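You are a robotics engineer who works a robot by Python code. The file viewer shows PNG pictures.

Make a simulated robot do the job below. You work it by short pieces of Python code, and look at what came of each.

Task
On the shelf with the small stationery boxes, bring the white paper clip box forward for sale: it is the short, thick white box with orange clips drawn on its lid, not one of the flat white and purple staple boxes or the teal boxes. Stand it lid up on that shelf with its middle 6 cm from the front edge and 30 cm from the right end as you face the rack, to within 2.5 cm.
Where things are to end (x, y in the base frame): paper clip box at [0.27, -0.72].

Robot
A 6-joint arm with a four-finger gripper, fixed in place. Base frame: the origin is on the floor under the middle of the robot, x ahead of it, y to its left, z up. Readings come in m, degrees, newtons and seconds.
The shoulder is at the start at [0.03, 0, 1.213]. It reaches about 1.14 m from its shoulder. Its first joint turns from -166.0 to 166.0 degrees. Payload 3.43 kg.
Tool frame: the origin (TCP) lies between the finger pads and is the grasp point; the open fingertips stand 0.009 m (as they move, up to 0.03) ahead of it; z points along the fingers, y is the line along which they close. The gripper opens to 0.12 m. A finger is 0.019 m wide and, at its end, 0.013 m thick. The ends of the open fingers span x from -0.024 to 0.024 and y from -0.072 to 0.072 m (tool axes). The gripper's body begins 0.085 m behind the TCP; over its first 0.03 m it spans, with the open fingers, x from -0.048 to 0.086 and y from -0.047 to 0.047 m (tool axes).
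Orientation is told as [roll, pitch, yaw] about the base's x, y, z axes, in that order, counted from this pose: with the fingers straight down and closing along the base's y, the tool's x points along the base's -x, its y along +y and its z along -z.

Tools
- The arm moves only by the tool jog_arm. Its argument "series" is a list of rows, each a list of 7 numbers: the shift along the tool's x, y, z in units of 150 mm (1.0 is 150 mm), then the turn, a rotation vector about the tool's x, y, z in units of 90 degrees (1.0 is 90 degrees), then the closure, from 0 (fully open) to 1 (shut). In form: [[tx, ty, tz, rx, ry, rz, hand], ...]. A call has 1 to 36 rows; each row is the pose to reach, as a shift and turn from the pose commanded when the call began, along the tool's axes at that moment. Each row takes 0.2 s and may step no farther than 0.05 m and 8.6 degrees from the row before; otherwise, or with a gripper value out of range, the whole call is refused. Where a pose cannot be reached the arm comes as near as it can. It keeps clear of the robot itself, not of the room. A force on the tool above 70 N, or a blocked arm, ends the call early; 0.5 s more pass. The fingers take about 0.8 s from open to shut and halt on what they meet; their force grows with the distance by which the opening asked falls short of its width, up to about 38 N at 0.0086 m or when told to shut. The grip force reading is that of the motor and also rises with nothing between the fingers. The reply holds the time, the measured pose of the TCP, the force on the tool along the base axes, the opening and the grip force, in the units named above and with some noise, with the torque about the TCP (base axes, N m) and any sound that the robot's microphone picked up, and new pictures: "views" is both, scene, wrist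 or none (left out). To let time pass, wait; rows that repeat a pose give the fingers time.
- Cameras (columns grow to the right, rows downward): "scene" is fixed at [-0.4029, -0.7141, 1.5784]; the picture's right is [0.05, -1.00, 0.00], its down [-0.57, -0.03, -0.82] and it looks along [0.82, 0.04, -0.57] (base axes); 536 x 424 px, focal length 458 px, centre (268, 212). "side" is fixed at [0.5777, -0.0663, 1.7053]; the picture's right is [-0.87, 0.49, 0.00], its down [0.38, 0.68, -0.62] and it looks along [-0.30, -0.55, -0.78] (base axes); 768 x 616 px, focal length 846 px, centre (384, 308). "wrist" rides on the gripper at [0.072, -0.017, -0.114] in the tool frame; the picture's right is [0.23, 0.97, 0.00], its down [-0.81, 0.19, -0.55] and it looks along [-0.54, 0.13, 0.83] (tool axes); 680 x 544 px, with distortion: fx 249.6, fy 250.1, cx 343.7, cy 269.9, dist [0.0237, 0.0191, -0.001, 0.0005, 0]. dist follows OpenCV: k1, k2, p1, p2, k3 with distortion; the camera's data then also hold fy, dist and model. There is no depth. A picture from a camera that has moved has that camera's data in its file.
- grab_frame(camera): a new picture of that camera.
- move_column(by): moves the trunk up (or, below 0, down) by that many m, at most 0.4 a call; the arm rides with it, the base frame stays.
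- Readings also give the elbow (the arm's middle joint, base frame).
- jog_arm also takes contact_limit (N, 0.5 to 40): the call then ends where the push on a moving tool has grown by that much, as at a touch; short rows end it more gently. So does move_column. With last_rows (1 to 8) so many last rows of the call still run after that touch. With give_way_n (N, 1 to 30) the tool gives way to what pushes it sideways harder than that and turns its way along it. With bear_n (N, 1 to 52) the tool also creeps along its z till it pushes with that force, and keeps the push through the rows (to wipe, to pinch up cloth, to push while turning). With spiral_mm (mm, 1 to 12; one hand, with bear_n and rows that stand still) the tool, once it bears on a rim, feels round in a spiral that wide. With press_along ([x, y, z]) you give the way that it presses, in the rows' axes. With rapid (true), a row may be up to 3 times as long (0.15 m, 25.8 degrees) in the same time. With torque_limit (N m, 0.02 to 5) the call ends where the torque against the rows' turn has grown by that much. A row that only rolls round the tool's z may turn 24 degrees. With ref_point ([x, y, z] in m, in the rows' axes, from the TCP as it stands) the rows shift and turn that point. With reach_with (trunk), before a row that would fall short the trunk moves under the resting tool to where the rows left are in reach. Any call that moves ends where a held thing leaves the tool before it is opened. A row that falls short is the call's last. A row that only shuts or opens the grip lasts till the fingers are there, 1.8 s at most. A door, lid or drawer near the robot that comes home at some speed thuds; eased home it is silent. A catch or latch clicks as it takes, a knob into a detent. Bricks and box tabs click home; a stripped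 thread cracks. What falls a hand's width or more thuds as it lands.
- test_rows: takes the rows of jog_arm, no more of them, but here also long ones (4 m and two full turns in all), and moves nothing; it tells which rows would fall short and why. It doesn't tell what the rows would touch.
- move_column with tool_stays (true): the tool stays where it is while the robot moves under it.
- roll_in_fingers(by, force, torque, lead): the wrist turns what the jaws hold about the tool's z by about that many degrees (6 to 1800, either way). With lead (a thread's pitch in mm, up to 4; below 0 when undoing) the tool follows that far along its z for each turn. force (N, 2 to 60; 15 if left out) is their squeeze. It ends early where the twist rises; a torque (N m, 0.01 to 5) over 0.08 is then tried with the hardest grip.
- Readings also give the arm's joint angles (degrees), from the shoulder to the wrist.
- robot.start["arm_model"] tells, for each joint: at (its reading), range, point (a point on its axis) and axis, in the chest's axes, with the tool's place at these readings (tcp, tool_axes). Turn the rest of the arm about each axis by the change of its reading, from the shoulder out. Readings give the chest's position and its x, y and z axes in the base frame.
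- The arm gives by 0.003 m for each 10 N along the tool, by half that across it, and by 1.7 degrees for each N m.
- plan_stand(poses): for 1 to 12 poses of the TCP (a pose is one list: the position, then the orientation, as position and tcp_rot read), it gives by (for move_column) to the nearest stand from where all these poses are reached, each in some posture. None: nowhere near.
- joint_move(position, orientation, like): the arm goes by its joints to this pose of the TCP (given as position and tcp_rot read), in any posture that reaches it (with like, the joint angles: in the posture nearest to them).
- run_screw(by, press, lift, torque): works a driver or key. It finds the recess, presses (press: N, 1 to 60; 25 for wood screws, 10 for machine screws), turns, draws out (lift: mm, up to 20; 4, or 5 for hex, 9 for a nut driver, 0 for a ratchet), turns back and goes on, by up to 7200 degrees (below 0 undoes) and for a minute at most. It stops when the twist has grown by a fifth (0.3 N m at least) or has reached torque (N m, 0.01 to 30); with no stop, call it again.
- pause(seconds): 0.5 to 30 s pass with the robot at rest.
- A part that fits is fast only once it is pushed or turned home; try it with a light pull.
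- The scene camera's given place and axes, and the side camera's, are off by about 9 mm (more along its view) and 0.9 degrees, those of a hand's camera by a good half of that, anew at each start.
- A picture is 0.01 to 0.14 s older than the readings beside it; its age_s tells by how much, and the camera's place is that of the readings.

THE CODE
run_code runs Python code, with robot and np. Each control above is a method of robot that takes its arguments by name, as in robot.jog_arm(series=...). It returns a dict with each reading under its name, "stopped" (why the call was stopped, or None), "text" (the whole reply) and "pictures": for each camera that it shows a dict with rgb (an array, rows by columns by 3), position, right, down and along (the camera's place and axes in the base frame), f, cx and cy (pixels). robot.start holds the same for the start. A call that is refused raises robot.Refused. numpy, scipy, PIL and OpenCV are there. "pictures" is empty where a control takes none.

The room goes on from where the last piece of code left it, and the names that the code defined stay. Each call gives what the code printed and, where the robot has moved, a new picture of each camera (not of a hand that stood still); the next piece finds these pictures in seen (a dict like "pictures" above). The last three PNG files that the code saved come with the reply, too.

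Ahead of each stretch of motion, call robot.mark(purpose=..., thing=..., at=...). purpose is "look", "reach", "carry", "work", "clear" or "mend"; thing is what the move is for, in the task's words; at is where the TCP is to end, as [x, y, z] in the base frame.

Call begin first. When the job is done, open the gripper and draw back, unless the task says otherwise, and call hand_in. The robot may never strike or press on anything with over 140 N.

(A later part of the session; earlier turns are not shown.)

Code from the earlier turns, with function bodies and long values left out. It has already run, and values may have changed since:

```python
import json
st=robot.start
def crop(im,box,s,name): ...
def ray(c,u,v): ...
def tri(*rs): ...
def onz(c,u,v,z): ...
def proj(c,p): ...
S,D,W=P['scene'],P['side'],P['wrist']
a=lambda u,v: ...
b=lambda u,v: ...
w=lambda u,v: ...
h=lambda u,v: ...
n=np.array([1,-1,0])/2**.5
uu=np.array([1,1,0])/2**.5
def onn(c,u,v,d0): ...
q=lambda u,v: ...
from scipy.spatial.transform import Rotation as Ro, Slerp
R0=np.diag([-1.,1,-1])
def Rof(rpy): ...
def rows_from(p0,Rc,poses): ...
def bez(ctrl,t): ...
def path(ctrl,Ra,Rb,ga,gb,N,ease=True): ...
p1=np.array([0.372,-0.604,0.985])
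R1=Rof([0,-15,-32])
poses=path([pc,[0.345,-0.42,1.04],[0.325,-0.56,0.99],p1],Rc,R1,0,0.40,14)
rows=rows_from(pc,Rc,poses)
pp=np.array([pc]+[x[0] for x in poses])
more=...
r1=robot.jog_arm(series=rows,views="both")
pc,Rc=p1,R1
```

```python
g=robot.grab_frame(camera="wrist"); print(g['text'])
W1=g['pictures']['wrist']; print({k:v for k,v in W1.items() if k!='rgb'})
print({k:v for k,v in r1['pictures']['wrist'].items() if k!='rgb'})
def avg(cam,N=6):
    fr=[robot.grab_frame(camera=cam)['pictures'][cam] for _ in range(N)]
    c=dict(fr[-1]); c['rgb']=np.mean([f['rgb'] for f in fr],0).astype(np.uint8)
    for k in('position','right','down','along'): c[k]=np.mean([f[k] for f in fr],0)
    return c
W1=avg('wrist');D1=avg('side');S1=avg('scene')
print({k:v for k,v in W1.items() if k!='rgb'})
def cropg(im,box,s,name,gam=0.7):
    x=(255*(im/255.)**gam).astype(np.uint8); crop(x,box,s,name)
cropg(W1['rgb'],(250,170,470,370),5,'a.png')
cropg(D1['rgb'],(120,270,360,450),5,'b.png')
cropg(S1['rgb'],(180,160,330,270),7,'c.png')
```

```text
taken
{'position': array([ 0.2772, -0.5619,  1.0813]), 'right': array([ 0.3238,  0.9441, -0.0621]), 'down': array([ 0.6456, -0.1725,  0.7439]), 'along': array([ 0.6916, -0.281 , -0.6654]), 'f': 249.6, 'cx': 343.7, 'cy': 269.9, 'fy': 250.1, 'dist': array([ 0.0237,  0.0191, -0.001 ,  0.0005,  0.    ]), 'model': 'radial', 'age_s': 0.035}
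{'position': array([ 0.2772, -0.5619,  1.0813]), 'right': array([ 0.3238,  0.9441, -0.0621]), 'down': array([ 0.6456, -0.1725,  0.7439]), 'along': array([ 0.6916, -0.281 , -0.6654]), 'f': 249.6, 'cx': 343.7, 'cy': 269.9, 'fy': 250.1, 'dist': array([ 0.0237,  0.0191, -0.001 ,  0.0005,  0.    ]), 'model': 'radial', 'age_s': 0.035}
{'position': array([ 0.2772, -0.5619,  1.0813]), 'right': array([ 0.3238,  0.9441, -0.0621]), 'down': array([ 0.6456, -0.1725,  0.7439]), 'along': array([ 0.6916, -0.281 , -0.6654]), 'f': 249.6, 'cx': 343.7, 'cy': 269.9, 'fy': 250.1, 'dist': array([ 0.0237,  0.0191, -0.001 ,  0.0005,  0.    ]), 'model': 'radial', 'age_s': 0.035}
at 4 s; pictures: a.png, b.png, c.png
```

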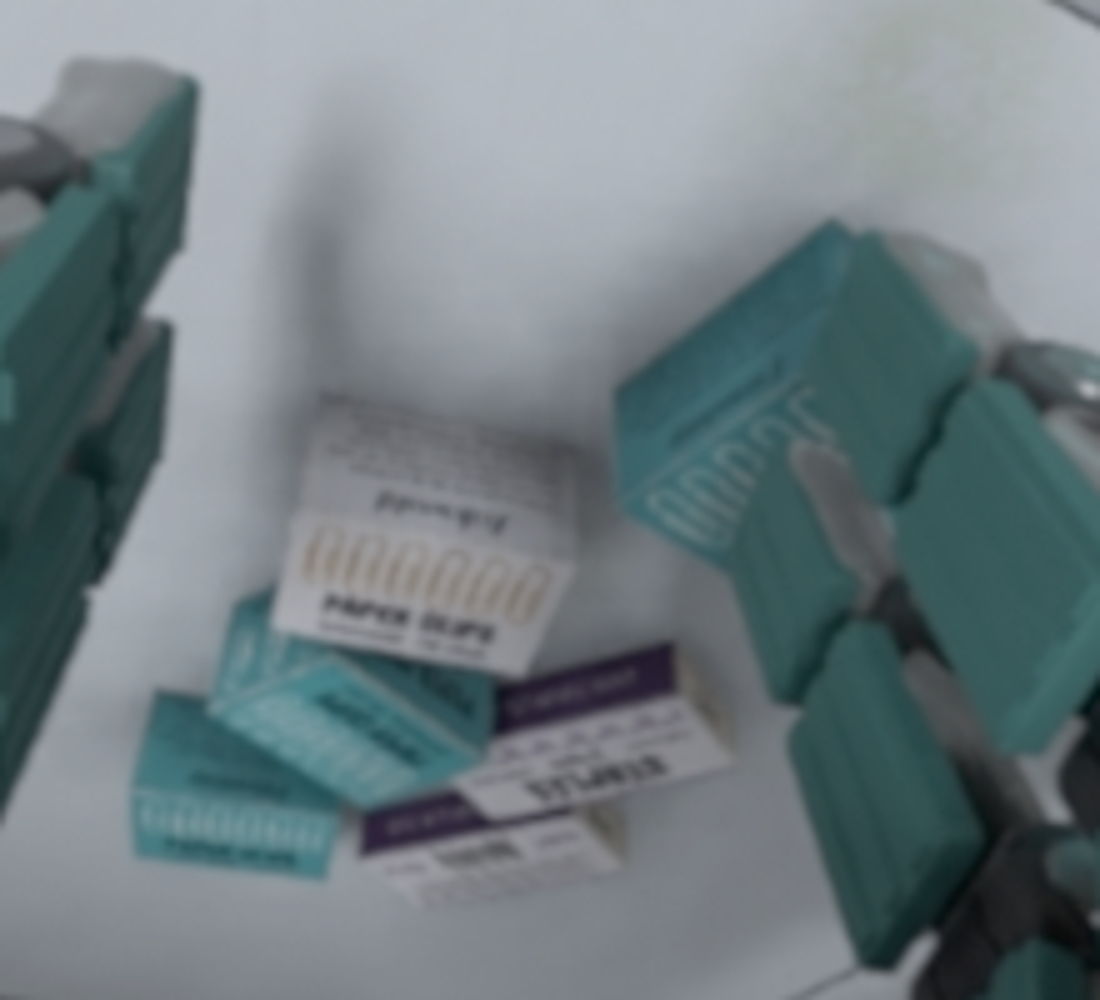

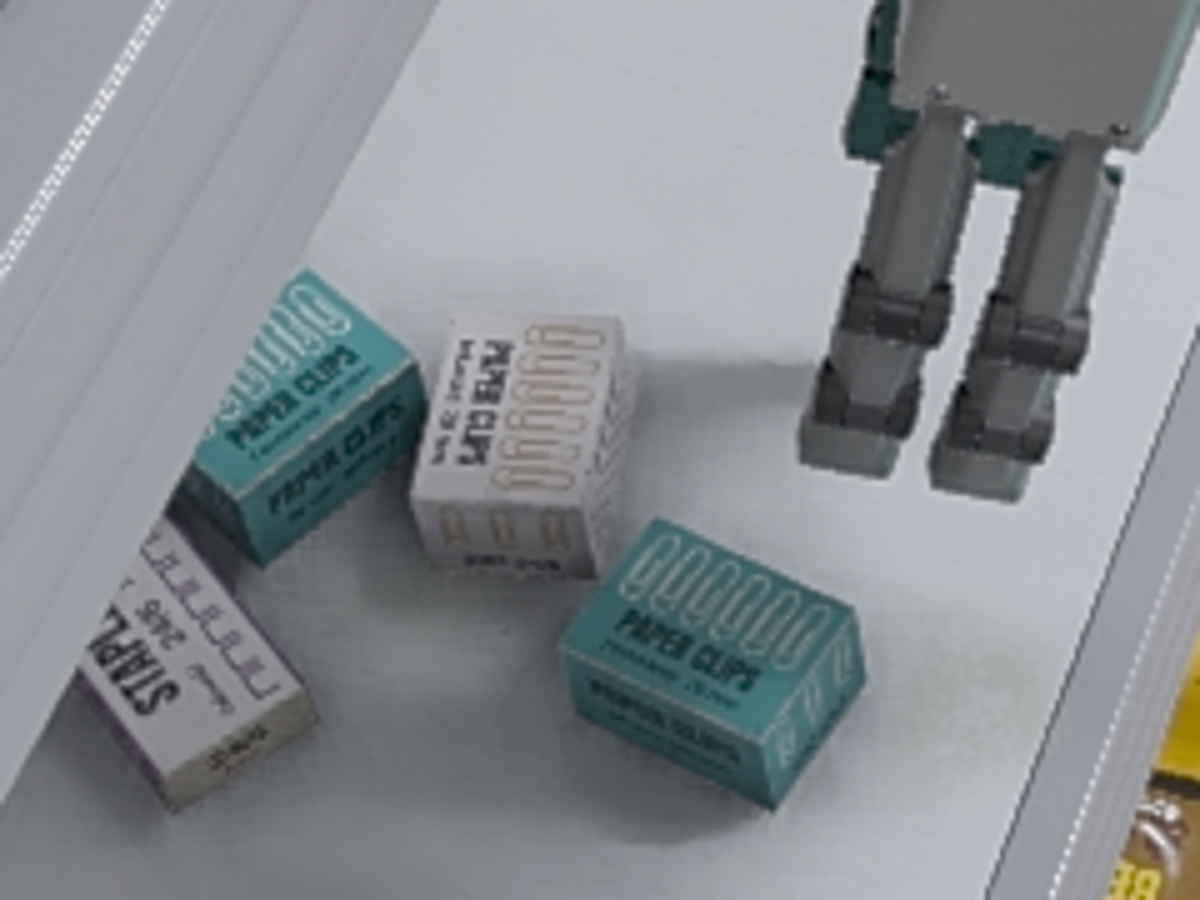

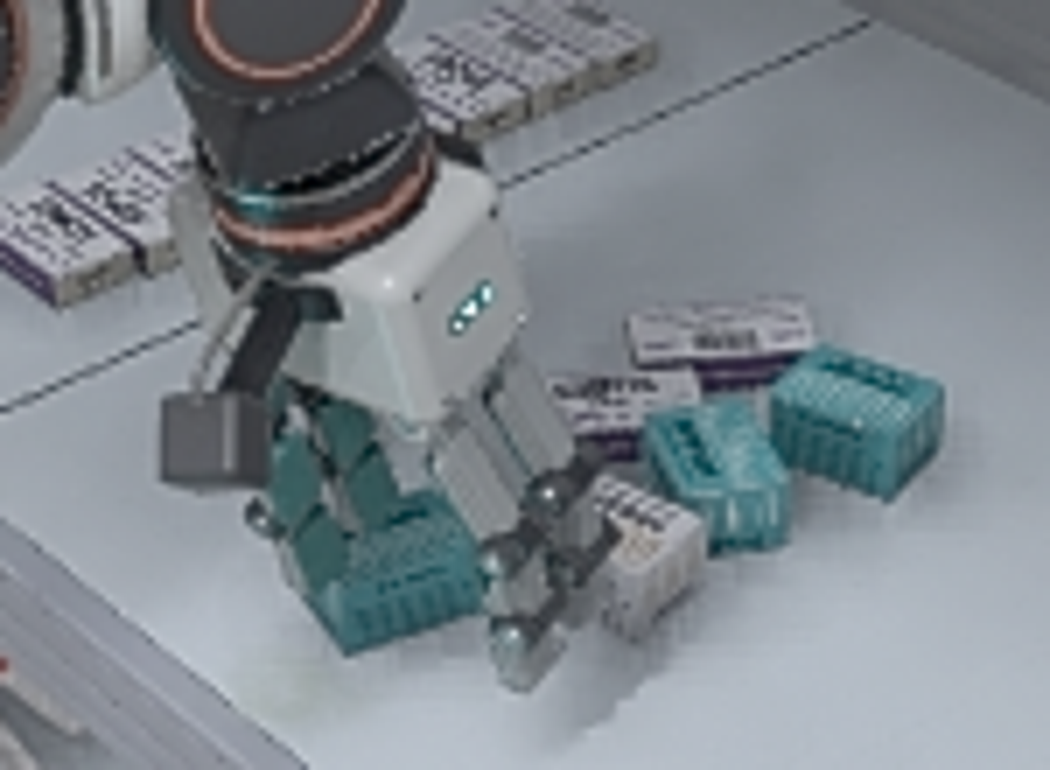

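```python
from scipy.optimize import least_squares
w1=lambda u,v:(250+u/5,170+v/5)
d1=lambda u,v:(120+u/5,270+v/5)
s1=lambda u,v:(180+u/7,160+v/7)
def camadj(c,x):
    A=np.stack([c['right'],c['down'],c['along']],1)
    A2=A@Ro.from_rotvec(x[3:6]).as_matrix()
    o=dict(c);o['position']=np.array(c['position'])+A@x[:3]
    o['right'],o['down'],o['along']=A2.T;return o
# corner = (sign along length, sign across, top)
obs=[]
def add(cam,box,f,lst):
    for cn,p in lst: obs.append((cam,box,cn,np.array(f(*p))))
L_,F_,R_,B_=(1,1),(-1,1),(-1,-1),(1,-1)   # across axis = length axis turned +90deg
T=lambda c:c+(1,);Bo=lambda c:c+(0,)
add('S',0,a,[(T(L_),(378,375)),(T(F_),(497,432)),(T(R_),(567,380)),(T(B_),(443,326)),(Bo(L_),(381,440)),(Bo(F_),(497,500))])
add('D',0,b,[(T(L_),(585,355)),(T(F_),(617,166)),(T(R_),(456,160)),(T(B_),(413,348)),(Bo(L_),(595,428)),(Bo(B_),(430,421))])
add('W1',0,w1,[(T(F_),(298,510)),(T(L_),(575,562)),(T(B_),(527,677)),(T(R_),(272,628)),(Bo(F_),(322,398)),(Bo(L_),(573,447))])
# teal1: length axis ~122deg ; t1=(+,-) t2=(+,+) t3=(-,+) t4=(-,-)
t1,t2,t3,t4=(1,-1),(1,1),(-1,1),(-1,-1)
add('S',1,a,[(T(t1),(155,385)),(T(t2),(203,448)),(T(t3),(343,405)),(T(t4),(290,345)),(Bo(t1),(160,452)),(Bo(t2),(207,515)),(Bo(t3),(343,472))])
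add('D',1,b,[(T(t1),(762,590)),(T(t2),(853,455)),(T(t3),(658,366)),(T(t4),(560,495)),(Bo(t1),(775,660)),(Bo(t2),(868,530)),(Bo(t4),(577,565))])
add('W0',1,w,[(T(t1),(165,428)),(T(t2),(37,294)),(T(t4),(48,471)),(Bo(t1),(240,420)),(Bo(t2),(132,299))])
add('W1',1,w1,[(T(t3),(622,510)),(Bo(t3),(615,395)),(Bo(t2),(835,218))])
# teal2: length axis ~20deg
add('D',2,b,[(T((-1,-1)),(303,118)),(T((-1,1)),(415,207)),(T((1,1)),(237,352)),(Bo((1,1)),(262,420))])
add('W1',2,w1,[(T((-1,-1)),(208,712)),(T((-1,1)),(335,655)),(T((1,1)),(487,752)),(T((1,-1)),(365,808))])
add('S',2,a,[(T((1,1)),(503,273)),(T((1,-1)),(610,258)),(T((-1,-1)),(648,345)),(Bo((-1,-1)),(648,405))])
cams={'S':S,'D':D,'W0':W,'W1':W1}
def toolpose(c):
    A=np.stack([c['right'],c['down'],c['along']],1)
    A0=np.stack([W['right'],W['down'],W['along']],1)
    return A
tp={'W0':(np.array(st['position']),Rof(st['tcp_rot'])),'W1':(np.array(r1['position']),Rof(r1['tcp_rot']))}
for k in tp:
    c=cams[k];p,R=tp[k];print(k,R.T@(c['position']-p),R.T@np.stack([c['right'],c['down'],c['along']],1))
fobs=[('W0',(0.024,-0.0597),0,w(682,550)),('W0',(0.005,-0.0597),0,w(686,675)),('W0',(-0.005,-0.0597),0,w(690,722)),('W0',(-0.024,-0.0597),0,w(692,812)),
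 ('W1',(0.024,-0.0359),1,w1(197,80)),('W1',(0.005,-0.0359),1,w1(183,250)),('W1',(-0.005,-0.0359),1,w1(172,325)),('W1',(-0.024,-0.0359),1,w1(160,460)),
 ('W1',(0.024,0.0359),1,w1(862,235)),('W1',(-0.024,0.0359),1,w1(728,570)),('W1',(-0.005,0.0359),1,w1(785,445))]
sobs=[((-0.024,0.0489),d1(800,462)),((-0.005,0.0489),d1(890,475)),((0.005,0.0489),d1(930,483)),((0.024,0.0489),d1(1020,500))]
def corner(x,box,cn):
    bx,by,th=x[18+3*box:21+3*box];Lh,Wh,H,z0=x[27:31]
    e=np.array([np.cos(th),np.sin(th)]);e2=np.array([-e[1],e[0]])
    xy=np.array([bx,by])+cn[0]*Lh/2*e+cn[1]*Wh/2*e2
    return np.r_[xy,z0+H*cn[2]]
def cadj(x,k): return camadj(cams[k],x[0:6] if k=='S' else x[6:12] if k=='D' else x[12:18])
def res(x):
    C={k:cadj(x,k) for k in cams};r=[]
    for cam,box,cn,uv in obs: r+=list((proj(C[cam],corner(x,box,cn))[0]-uv)/0.7)
    for cam,xy,k,uv in fobs:
        p,R=tp[cam];r+=list((proj(C[cam],p+R@np.r_[xy,x[31+k]])[0]-uv)/2.0)
    for xy,uv in sobs:
        p,R=tp['W1'];r+=list((proj(C['D'],p+R@np.r_[xy,x[32]])[0]-uv)/3.0)
    for i,k in((0,1),(6,1),(12,0.55)):
        r+=list(x[i:i+3]/(k*np.array([0.005,0.005,0.008])))+list(x[i+3:i+6]/(k*np.radians(0.6)))
    r.append((x[31]-0.009)/0.002)
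    return np.array(r)
x0=np.r_[np.zeros(18),0.463,-0.664,np.radians(58),0.45,-0.588,np.radians(122),0.51,-0.695,np.radians(20),0.054,0.039,0.03,0.875,0.009,0.026]
def report(sol):
    x=sol.x;sd=np.sqrt(np.diag(np.linalg.inv(sol.jac.T@sol.jac)))
    for i in(0,6,12):print('cam',x[i:i+3]*1000,np.degrees(x[i+3:i+6]))
    for i in range(3):print('box',x[18+3*i:20+3*i],np.degrees(x[20+3*i]),sd[18+3*i:20+3*i])
    print('dims,z0,tips',x[27:],sd[27:]);print('rms',np.sqrt(np.mean(sol.fun**2)),np.abs(sol.fun).max())
sol=least_squares(res,x0,x_scale=0.01);report(sol);print(sol.fun.round(1))
```

```text
W0 [ 0.0722 -0.016  -0.1157] [[ 0.2307 -0.8096 -0.5398]
 [ 0.9731  0.1925  0.1272]
 [ 0.0009 -0.5545  0.8321]]
W1 [ 0.0702 -0.0178 -0.1159] [[ 0.2308 -0.8113 -0.5371]
 [ 0.973   0.1907  0.13  ]
 [-0.003  -0.5526  0.8335]]
cam [-3.1347 -2.5236 -3.8284] [ 0.7115 -0.9842 -0.3563]
cam [-2.293  -0.8462 11.2333] [0.2396 0.2609 0.5567]
cam [-2.2273  0.2966 10.6502] [-0.2195  0.0432  0.367 ]
box [ 0.4588 -0.6464] 57.52070056898537 [0.0012 0.0008]
box [ 0.4458 -0.5718] 122.3595157933762 [0.0011 0.0007]
box [ 0.5035 -0.6798] 19.457693452355315 [0.0015 0.0009]
dims,z0,tips [0.0513 0.0374 0.0285 0.902  0.0077 0.0217] [0.0004 0.0003 0.0004 0.0022 0.0017 0.0021]
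rms 0.6758160193085865 3.1773925942240213
[-0.1  0.8  0.7  0.5 -0.3 -0.2  0.2  0.1 -0.3  1.2  0.7  0.3 -1.3 -0.2
 -0.2  0.5 -0.9  0.5 -0.4 -0.1  0.9 -0.5  0.9 -0.3  0.3 -0.4  0.4  0.3
 -1.2 -1.4  0.8 -0.3 -0.3 -0.2  0.9  1.  -0.   0.3 -0.5 -0.2 -0.5 -0.7
  0.5 -0.3 -0.   0.3 -0.4 -0.1  0.  -0.8 -0.2  0.1  0.7  1.  -0.6  0.1
 -0.3 -0.3  0.1 -0.  -0.3 -0.1  0.2 -0.1  1.6 -0.4 -1.3 -0.1 -0.3  0.2
  1.1 -0.1 -0.4  0.4 -0.9 -1.   0.1 -0.6 -0.2  0.7  0.7  0.7 -0.1 -0.3
  0.3 -1.1  0.5  0.1  0.4 -0.5 -0.5  0.3  0.1  3.2  0.2 -0.6  0.3  0.1
 -1.  -0.2  0.4 -1.2 -0.  -0.   0.3  0.3  0.2 -1.  -0.2  0.1 -0.1  0.1
  0.5 -0.5  0.  -0.1  0.3  0.5 -0.1  0.9  0.5 -0.8 -1.   0.3 -1.5  0.5
 -0.2 -0.1 -0.3  0.1  0.2  0.2  0.1  0.1 -0.6 -0.5 -0.5  1.2 -1.6 -0.6
 -0.5 -0.2  1.4  0.4  0.4  0.9 -0.8  0.1  2.4 -0.7  0.1  1.1 -0.7]
at 4 s; pictures: none, as the robot has not moved
```

```python
fo,so=fobs,sobs
fobs=[];sobs=[]
def res2(x): return np.r_[res(x),(x[32]-0.025)/0.005]
s2=least_squares(res2,x0,x_scale=0.01);report(s2)
fobs=[];sobs=so
s2=least_squares(res2,x0,x_scale=0.01);report(s2)
fobs=fo;sobs=[]
s2=least_squares(res2,x0,x_scale=0.01);report(s2)
fobs,sobs=fo,so
for k,xy,i,uv in fobs:
    p,R=tp[k];print(k,xy,np.array(uv),proj(cams[k],p+R@np.r_[xy,(0.009,0.025)[i]])[0])
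cropg(D1['rgb'],(270,60,560,380),3,'a.png')
cropg(S1['rgb'],(110,100,290,270),6,'b.png')
cropg(W1['rgb'],(0,0,680,544),2,'c.png')
```

```text
cam [-4.0778 -3.0126 -2.546 ] [ 0.8125 -1.2243 -0.3477]
cam [-1.0193 -0.9722 10.4929] [0.239  0.3945 0.4572]
cam [0.9356 1.381  6.077 ] [-0.2276  0.2319  0.3556]
box [ 0.4565 -0.6411] 57.587549556413485 [0.0031 0.0031]
box [ 0.4436 -0.567 ] 122.4577739508837 [0.0029 0.0028]
box [ 0.501  -0.6742] 19.5302674898506 [0.0034 0.0033]
dims,z0,tips [0.051  0.0372 0.0284 0.9067 0.009  0.025 ] [0.0004 0.0003 0.0004 0.0036 0.002  0.005 ]
rms 0.6855495161363303 3.1684587344139867
cam [-3.6348 -3.036  -3.5266] [ 0.8267 -1.1273 -0.3828]
cam [-1.7975 -0.5801  8.5916] [0.222  0.2639 0.4477]
cam [0.4413 2.2618 8.5541] [-0.2159  0.1428  0.2543]
box [ 0.4596 -0.6432] 57.654710301980536 [0.002  0.0022]
box [ 0.4464 -0.5687] 122.47992508975955 [0.0018 0.0021]
box [ 0.5043 -0.6764] 19.58618809951587 [0.0022 0.0023]
dims,z0,tips [0.0513 0.0374 0.0285 0.9047 0.009  0.023 ] [0.0004 0.0003 0.0004 0.0031 0.002  0.0036]
rms 0.6738699176381396 3.149502768862606
cam [-3.1343 -2.475  -3.4982] [ 0.6993 -0.9861 -0.3567]
cam [-2.2899 -0.9418 11.8052] [0.2294 0.2662 0.5513]
cam [-2.179   0.0861 10.8975] [-0.2078  0.0265  0.3661]
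box [ 0.4586 -0.6464] 57.520600682650496 [0.0015 0.0008]
box [ 0.4456 -0.5719] 122.36024984003059 [0.0013 0.0007]
box [ 0.5033 -0.6798] 19.450952921974075 [0.0018 0.001 ]
dims,z0,tips [0.0513 0.0374 0.0285 0.9018 0.008  0.0223] [0.0004 0.0003 0.0004 0.0021 0.0016 0.0019]
rms 0.692141142353668 3.2133479374594542
W0 (0.024, -0.0597) [227.3333 183.3333] [235.3109 191.5651]
W0 (0.005, -0.0597) [228.6667 225.    ] [235.636 226.493]
W0 (-0.005, -0.0597) [230.     240.6667] [235.7397 242.7447]
W0 (-0.024, -0.0597) [230.6667 270.6667] [235.8529 270.3475]
W1 (0.024, -0.0359) [289.4 186. ] [292.2969 191.1009]
W1 (0.005, -0.0359) [286.6 220. ] [288.5633 222.3544]
W1 (-0.005, -0.0359) [284.4 235. ] [286.7828 237.1023]
W1 (-0.024, -0.0359) [282. 262.] [283.6981 262.4436]
W1 (0.024, 0.0359) [422.4 217. ] [412.8451 219.1035]
W1 (-0.024, 0.0359) [395.6 284. ] [386.663  282.4385]
W1 (-0.005, 0.0359) [407. 259.] [396.0031 259.789 ]
at 4 s; pictures: a.png, b.png, c.png
```

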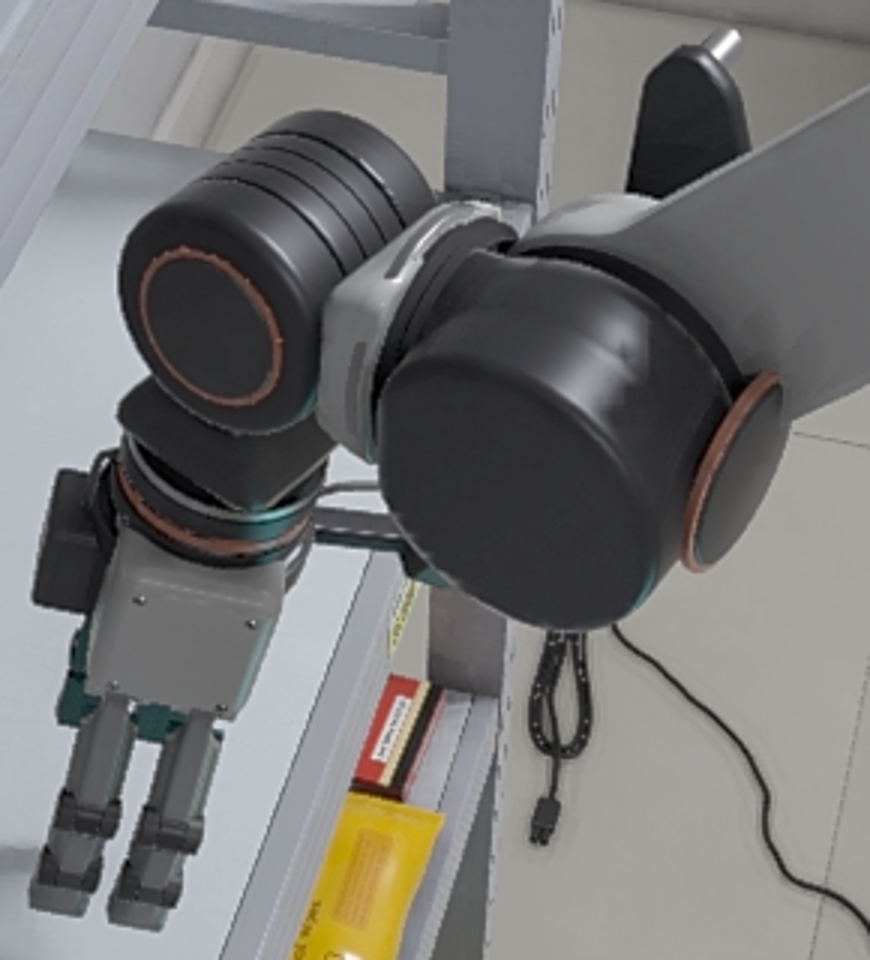

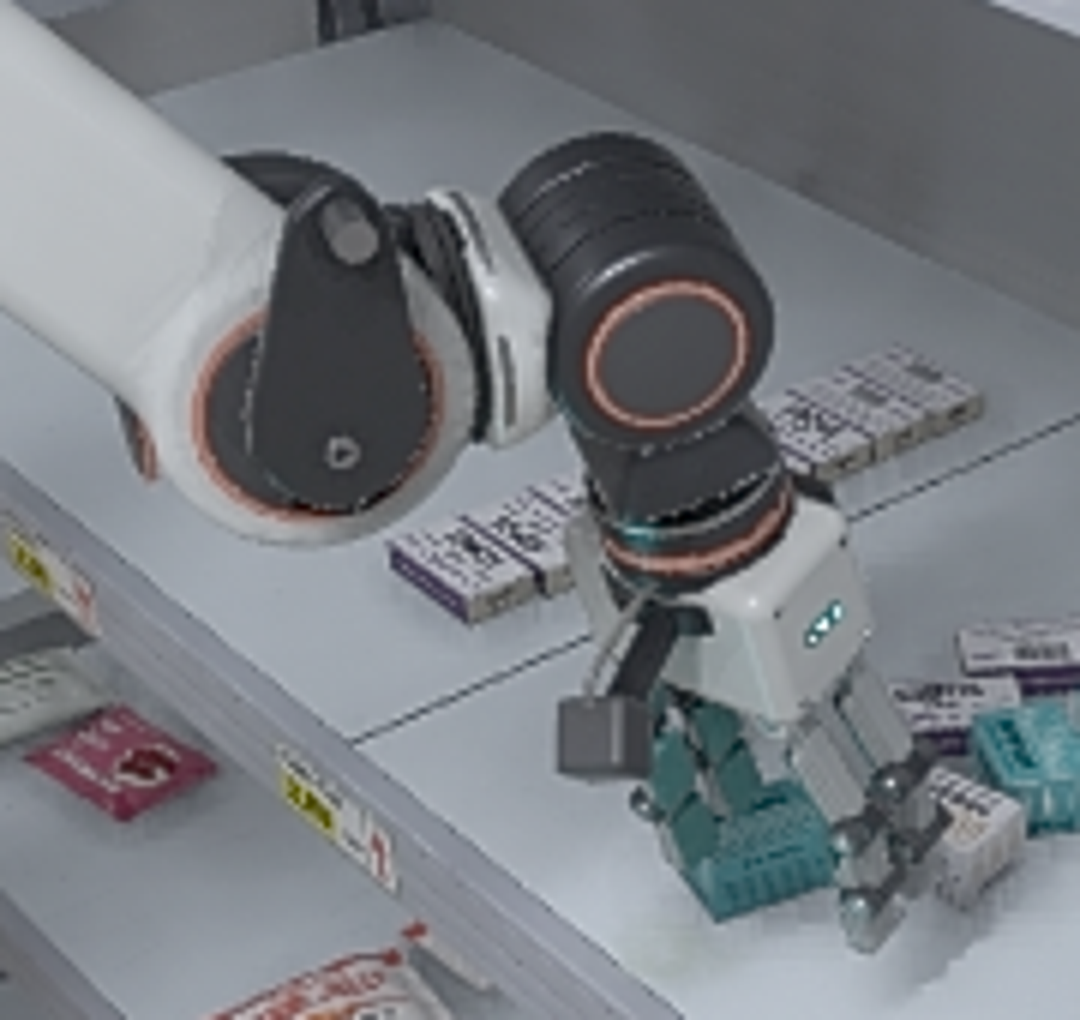

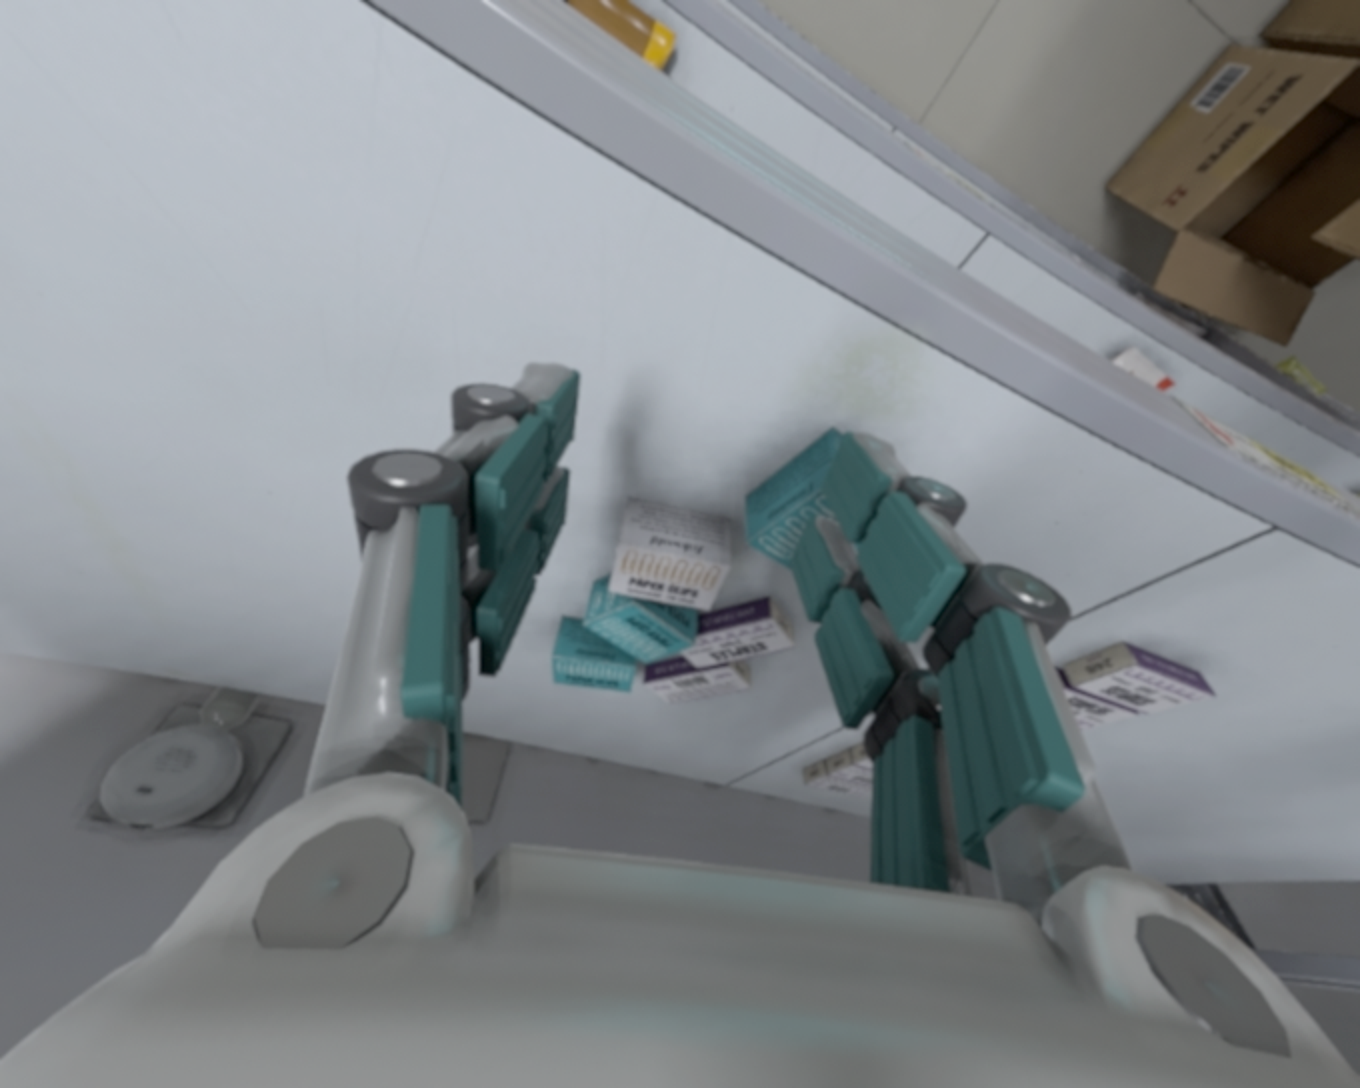

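```python
x=sol.x;Sc,Dc,W1c=cadj(x,'S'),cadj(x,'D'),cadj(x,'W1');z0=x[30]
nu=lambda p:np.array([p@n,p@uu,p[2]])
print('panel edge side',[nu(onz(Dc,*h(*p),z0)) for p in [(872,260),(528,1182)]],'beam outer',[nu(onz(Dc,*h(*p),z0)) for p in [(893,258),(556,1187)]],'right end',nu(onz(Dc,*h(600,208),z0)))
print('panel edge scene',[nu(onz(Sc,*h(*p),z0)) for p in [(337,447),(797,825)]])
print('panel edge wrist',[nu(onz(W1c,*h(*p),z0)) for p in [(365,0),(900,322),(1277,528)]],[nu(onz(W1c,*h(*p),z0)) for p in [(490,0),(960,285)]])
for d0 in (0.625,0.635,0.645):
    print(d0,'scene panel edge',[onn(Sc,*q(*p),d0)[2].round(3) for p in [(0,232),(830,488)]],'beam bottom',[onn(Sc,*q(*p),d0)[2].round(3) for p in [(0,388),(775,690)]])
    print('   side panel edge',[onn(Dc,*h(*p),d0)[2].round(3) for p in [(580,0),(0,915)]],'beam bottom',[onn(Dc,*h(*p),d0)[2].round(3) for p in [(712,0),(600,208),(130,1068)]])
print('pin',nu(tri(ray(Dc,270+735/3,60+38/3),ray(Sc,110+352/6,100+240/6))[0]),tri(ray(Dc,270+735/3,60+38/3),ray(Sc,110+352/6,100+240/6)))
print('lever top',tri(ray(Dc,270+685/3,60+45/3),ray(Sc,110+335/6,100+175/6)))
print('target',nu(np.array([0.27,-0.72,z0])))
bc=np.r_[x[18:20],z0];th=x[20];l=np.array([np.cos(th),np.sin(th),0]);s=np.array([l[1],-l[0],0])
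for bx in(1,2):print([np.array([(corner(x,bx,c+(1,))-bc)@l,(corner(x,bx,c+(1,))-bc)@s]) for c in[(1,1),(1,-1),(-1,-1),(-1,1)]])
```

```text
panel edge side [array([ 0.6452, -0.6013,  0.902 ]), array([0.6494, 0.1012, 0.902 ])] beam outer [array([ 0.631 , -0.6075,  0.902 ]), array([0.6358, 0.1   , 0.902 ])] right end [ 0.8553 -0.6068  0.902 ]
panel edge scene [array([0.6463, 0.0972, 0.902 ]), array([ 0.6526, -0.6025,  0.902 ])]
panel edge wrist [array([ 0.6481, -0.2727,  0.902 ]), array([ 0.646 , -0.1095,  0.902 ]), array([0.6466, 0.0991, 0.902 ])] [array([ 0.6341, -0.2467,  0.902 ]), array([ 0.629 , -0.1014,  0.902 ])]
0.625 scene panel edge [np.float64(1.409), np.float64(1.411)] beam bottom [np.float64(1.354), np.float64(1.357)]
   side panel edge [np.float64(1.436), np.float64(1.439)] beam bottom [np.float64(1.364), np.float64(1.365), np.float64(1.369)]
0.635 scene panel edge [np.float64(1.404), np.float64(1.407)] beam bottom [np.float64(1.349), np.float64(1.352)]
   side panel edge [np.float64(1.42), np.float64(1.423)] beam bottom [np.float64(1.344), np.float64(1.345), np.float64(1.349)]
0.645 scene panel edge [np.float64(1.4), np.float64(1.403)] beam bottom [np.float64(1.343), np.float64(1.346)]
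   side panel edge [np.float64(1.405), np.float64(1.408)] beam bottom [np.float64(1.324), np.float64(1.325), np.float64(1.329)]
pin [ 0.5113 -0.2219  1.2892] (array([ 0.2047, -0.5184,  1.2892]), [np.float64(0.001303210757343109), np.float64(0.0013032107573430936)])
lever top (array([ 0.2255, -0.5112,  1.298 ]), [np.float64(0.0001212541624133361), np.float64(0.00012125416241354174)])
target [ 0.7    -0.3182  0.902 ]
[array([ 0.0499, -0.0822]), array([ 0.0838, -0.0663]), array([ 0.062 , -0.0199]), array([ 0.0281, -0.0358])]
[array([0.0276, 0.0568]), array([0.0045, 0.0862]), array([-0.0359,  0.0546]), array([-0.0128,  0.0251])]
at 4 s; pictures: none, as the robot has not moved
```

```python
cropg(W1['rgb'],(160,170,320,300),7,'a.png')
cropg(W1['rgb'],(390,200,550,330),7,'b.png')
p,R=tp['W1']
def ontool(c,u,v,xx,p,R):
    o,d=ray(c,u,v);o=R.T@(o-p);d=R.T@d;return o+d*(xx-o[0])/d[0]
for nm,pt in [('tip in',(579,372)),('tip out',(527,365)),('kn c',(490,397)),('kn out',(452,397)),('kn2 c',(405,467)),('kn2 out',(349,475)),('R tip in',(845,434)),('R tip out',(890,443)),('R kn c',(933,492)),('R kn out',(965,503))]:
    print(nm,ontool(W1c,*h(*pt),0.025,p,R))
```

```text
tip in [ 0.025  -0.0356  0.0166]
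tip out [ 0.025  -0.047   0.0128]
kn c [ 0.025  -0.0479 -0.0111]
kn out [ 0.025  -0.0534 -0.0151]
kn2 c [ 0.025  -0.0495 -0.0428]
kn2 out [ 0.025  -0.0542 -0.0475]
R tip in [0.025  0.0332 0.0154]
R tip out [0.025  0.046  0.0162]
R kn c [ 0.025   0.0461 -0.0107]
R kn out [ 0.025   0.0524 -0.0131]
at 4 s; pictures: a.png, b.png
```

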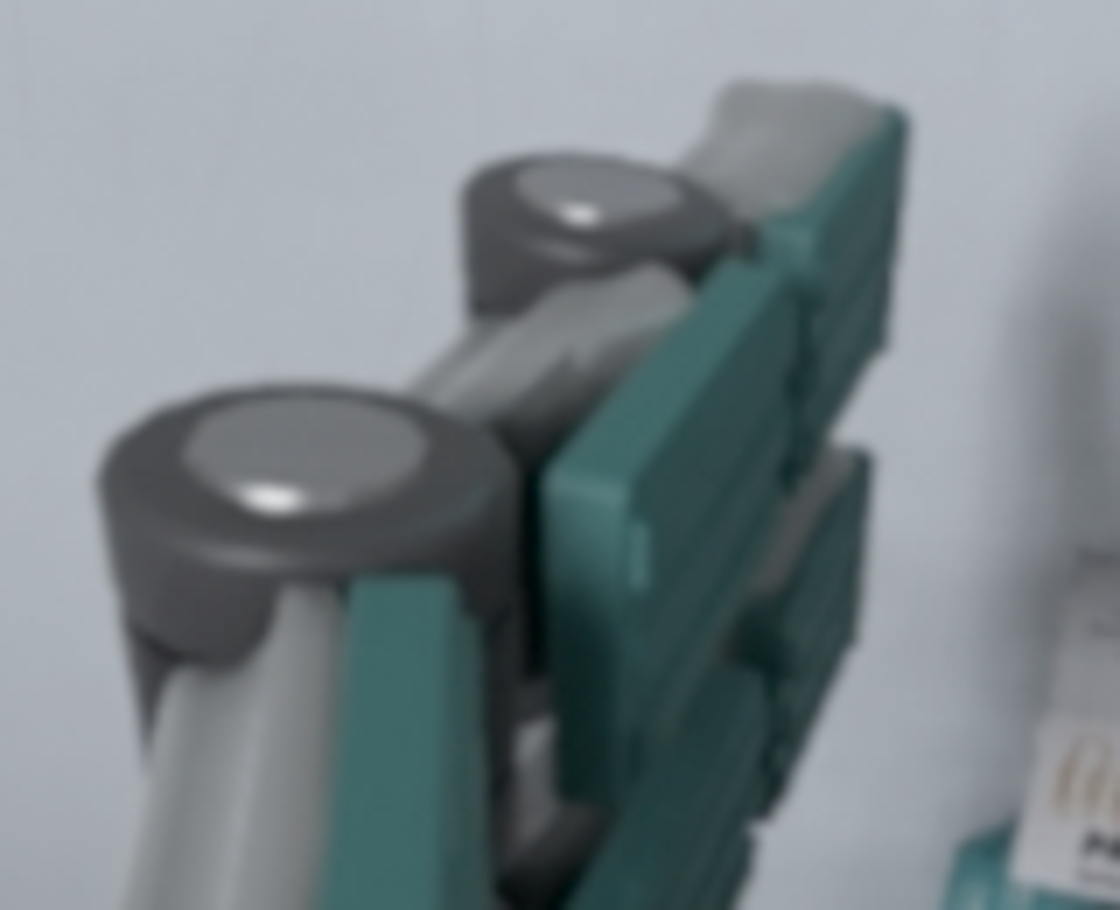

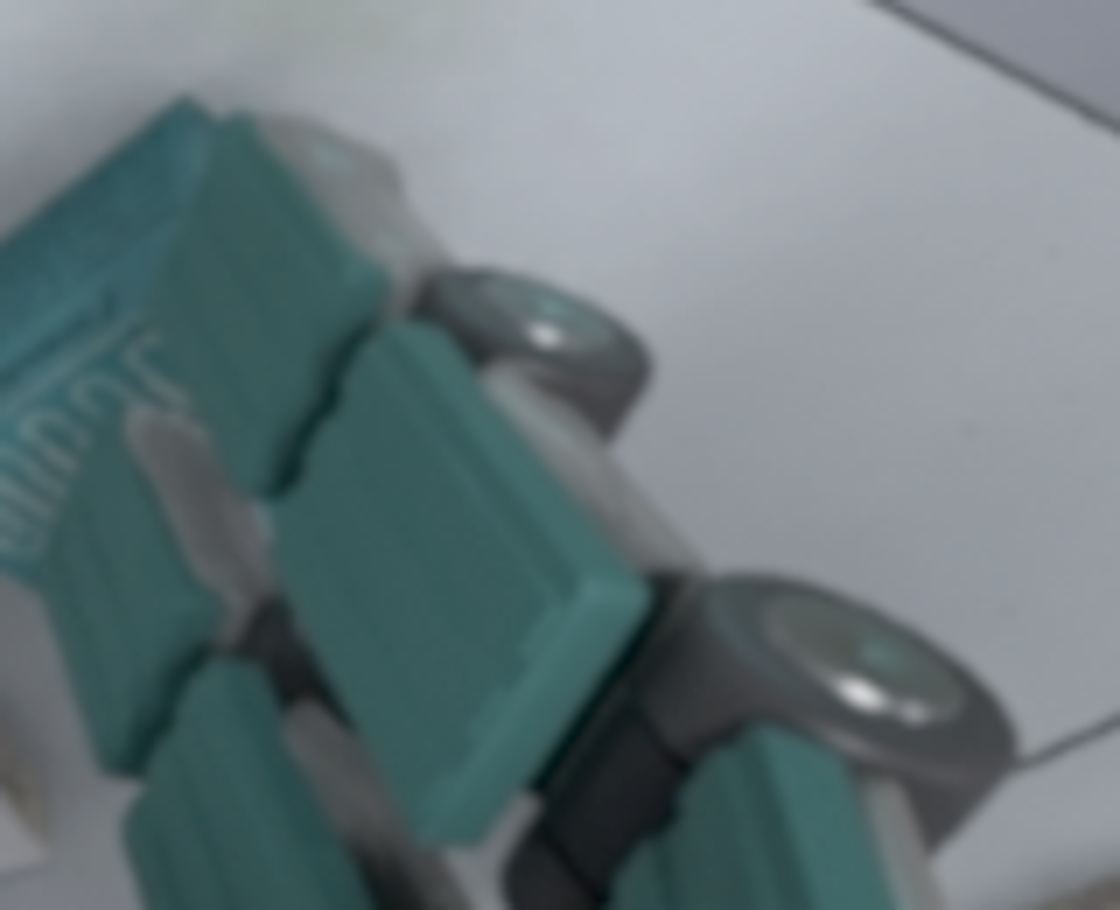

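```python
pc,Rc=np.array(r1['position']),Rof(r1['tcp_rot'])
yaw=np.degrees(th)-90
Rg=Rof([0,-10,yaw])
pg=bc+s*(0.004-0.003)-l*0.001; pg[2]=z0+0.004+0.028
p2=pg.copy();p2[2]=0.972
print(pg,p2,yaw)
poses=path([pc,(pc+p2)/2+[0.02,-0.012,0.008],p2],Rc,Rg,0.40,0.465,6)
robot.mark(purpose="reach",thing="white paper clip box",at=[float(v) for v in pg])
r2=robot.jog_arm(series=rows_from(pc,Rc,poses),views="both")
print(r2['text'])
W2=avg('wrist');D2=avg('side');S2=avg('scene')
cropg(W2['rgb'],(250,160,470,360),5,'a.png')
cropg(D2['rgb'],(120,270,360,450),5,'b.png')
cropg(S2['rgb'],(180,160,330,270),7,'c.png')
```

```text
[ 0.4591 -0.6478  0.934 ] [ 0.4591 -0.6478  0.972 ] -32.47929943101463
t: 5.6
position: [0.461, -0.6503, 0.969]
tcp_rot: [0.1, -10.0, -32.9]
contact_force: [0.3, -1.1, -0.2]
wrist_torque: [-0.01, -0.01, 0.01]
grip_width: 0.0642
finger_force: 0.0
joint angles: [57.9, 54.8, 0.0, 129.0, 4.4, 80.8, -25.5]
elbow: [0.2118, -0.2876, 1.4529]
joints allow a turn about the tool's z of: [190.0, -140.0]
trunk travel left (down, up): [-0.2, 0.34]
chest position: [0.0028, -0.0023, 1.2117]
chest axes: [[1.0, 0.0, -0.0024], [0.0, 1.0, 0.0026], [0.0024, -0.0026, 1.0]]
at 6 s; pictures: scene, wrist, side, a.png, b.png, c.png
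```

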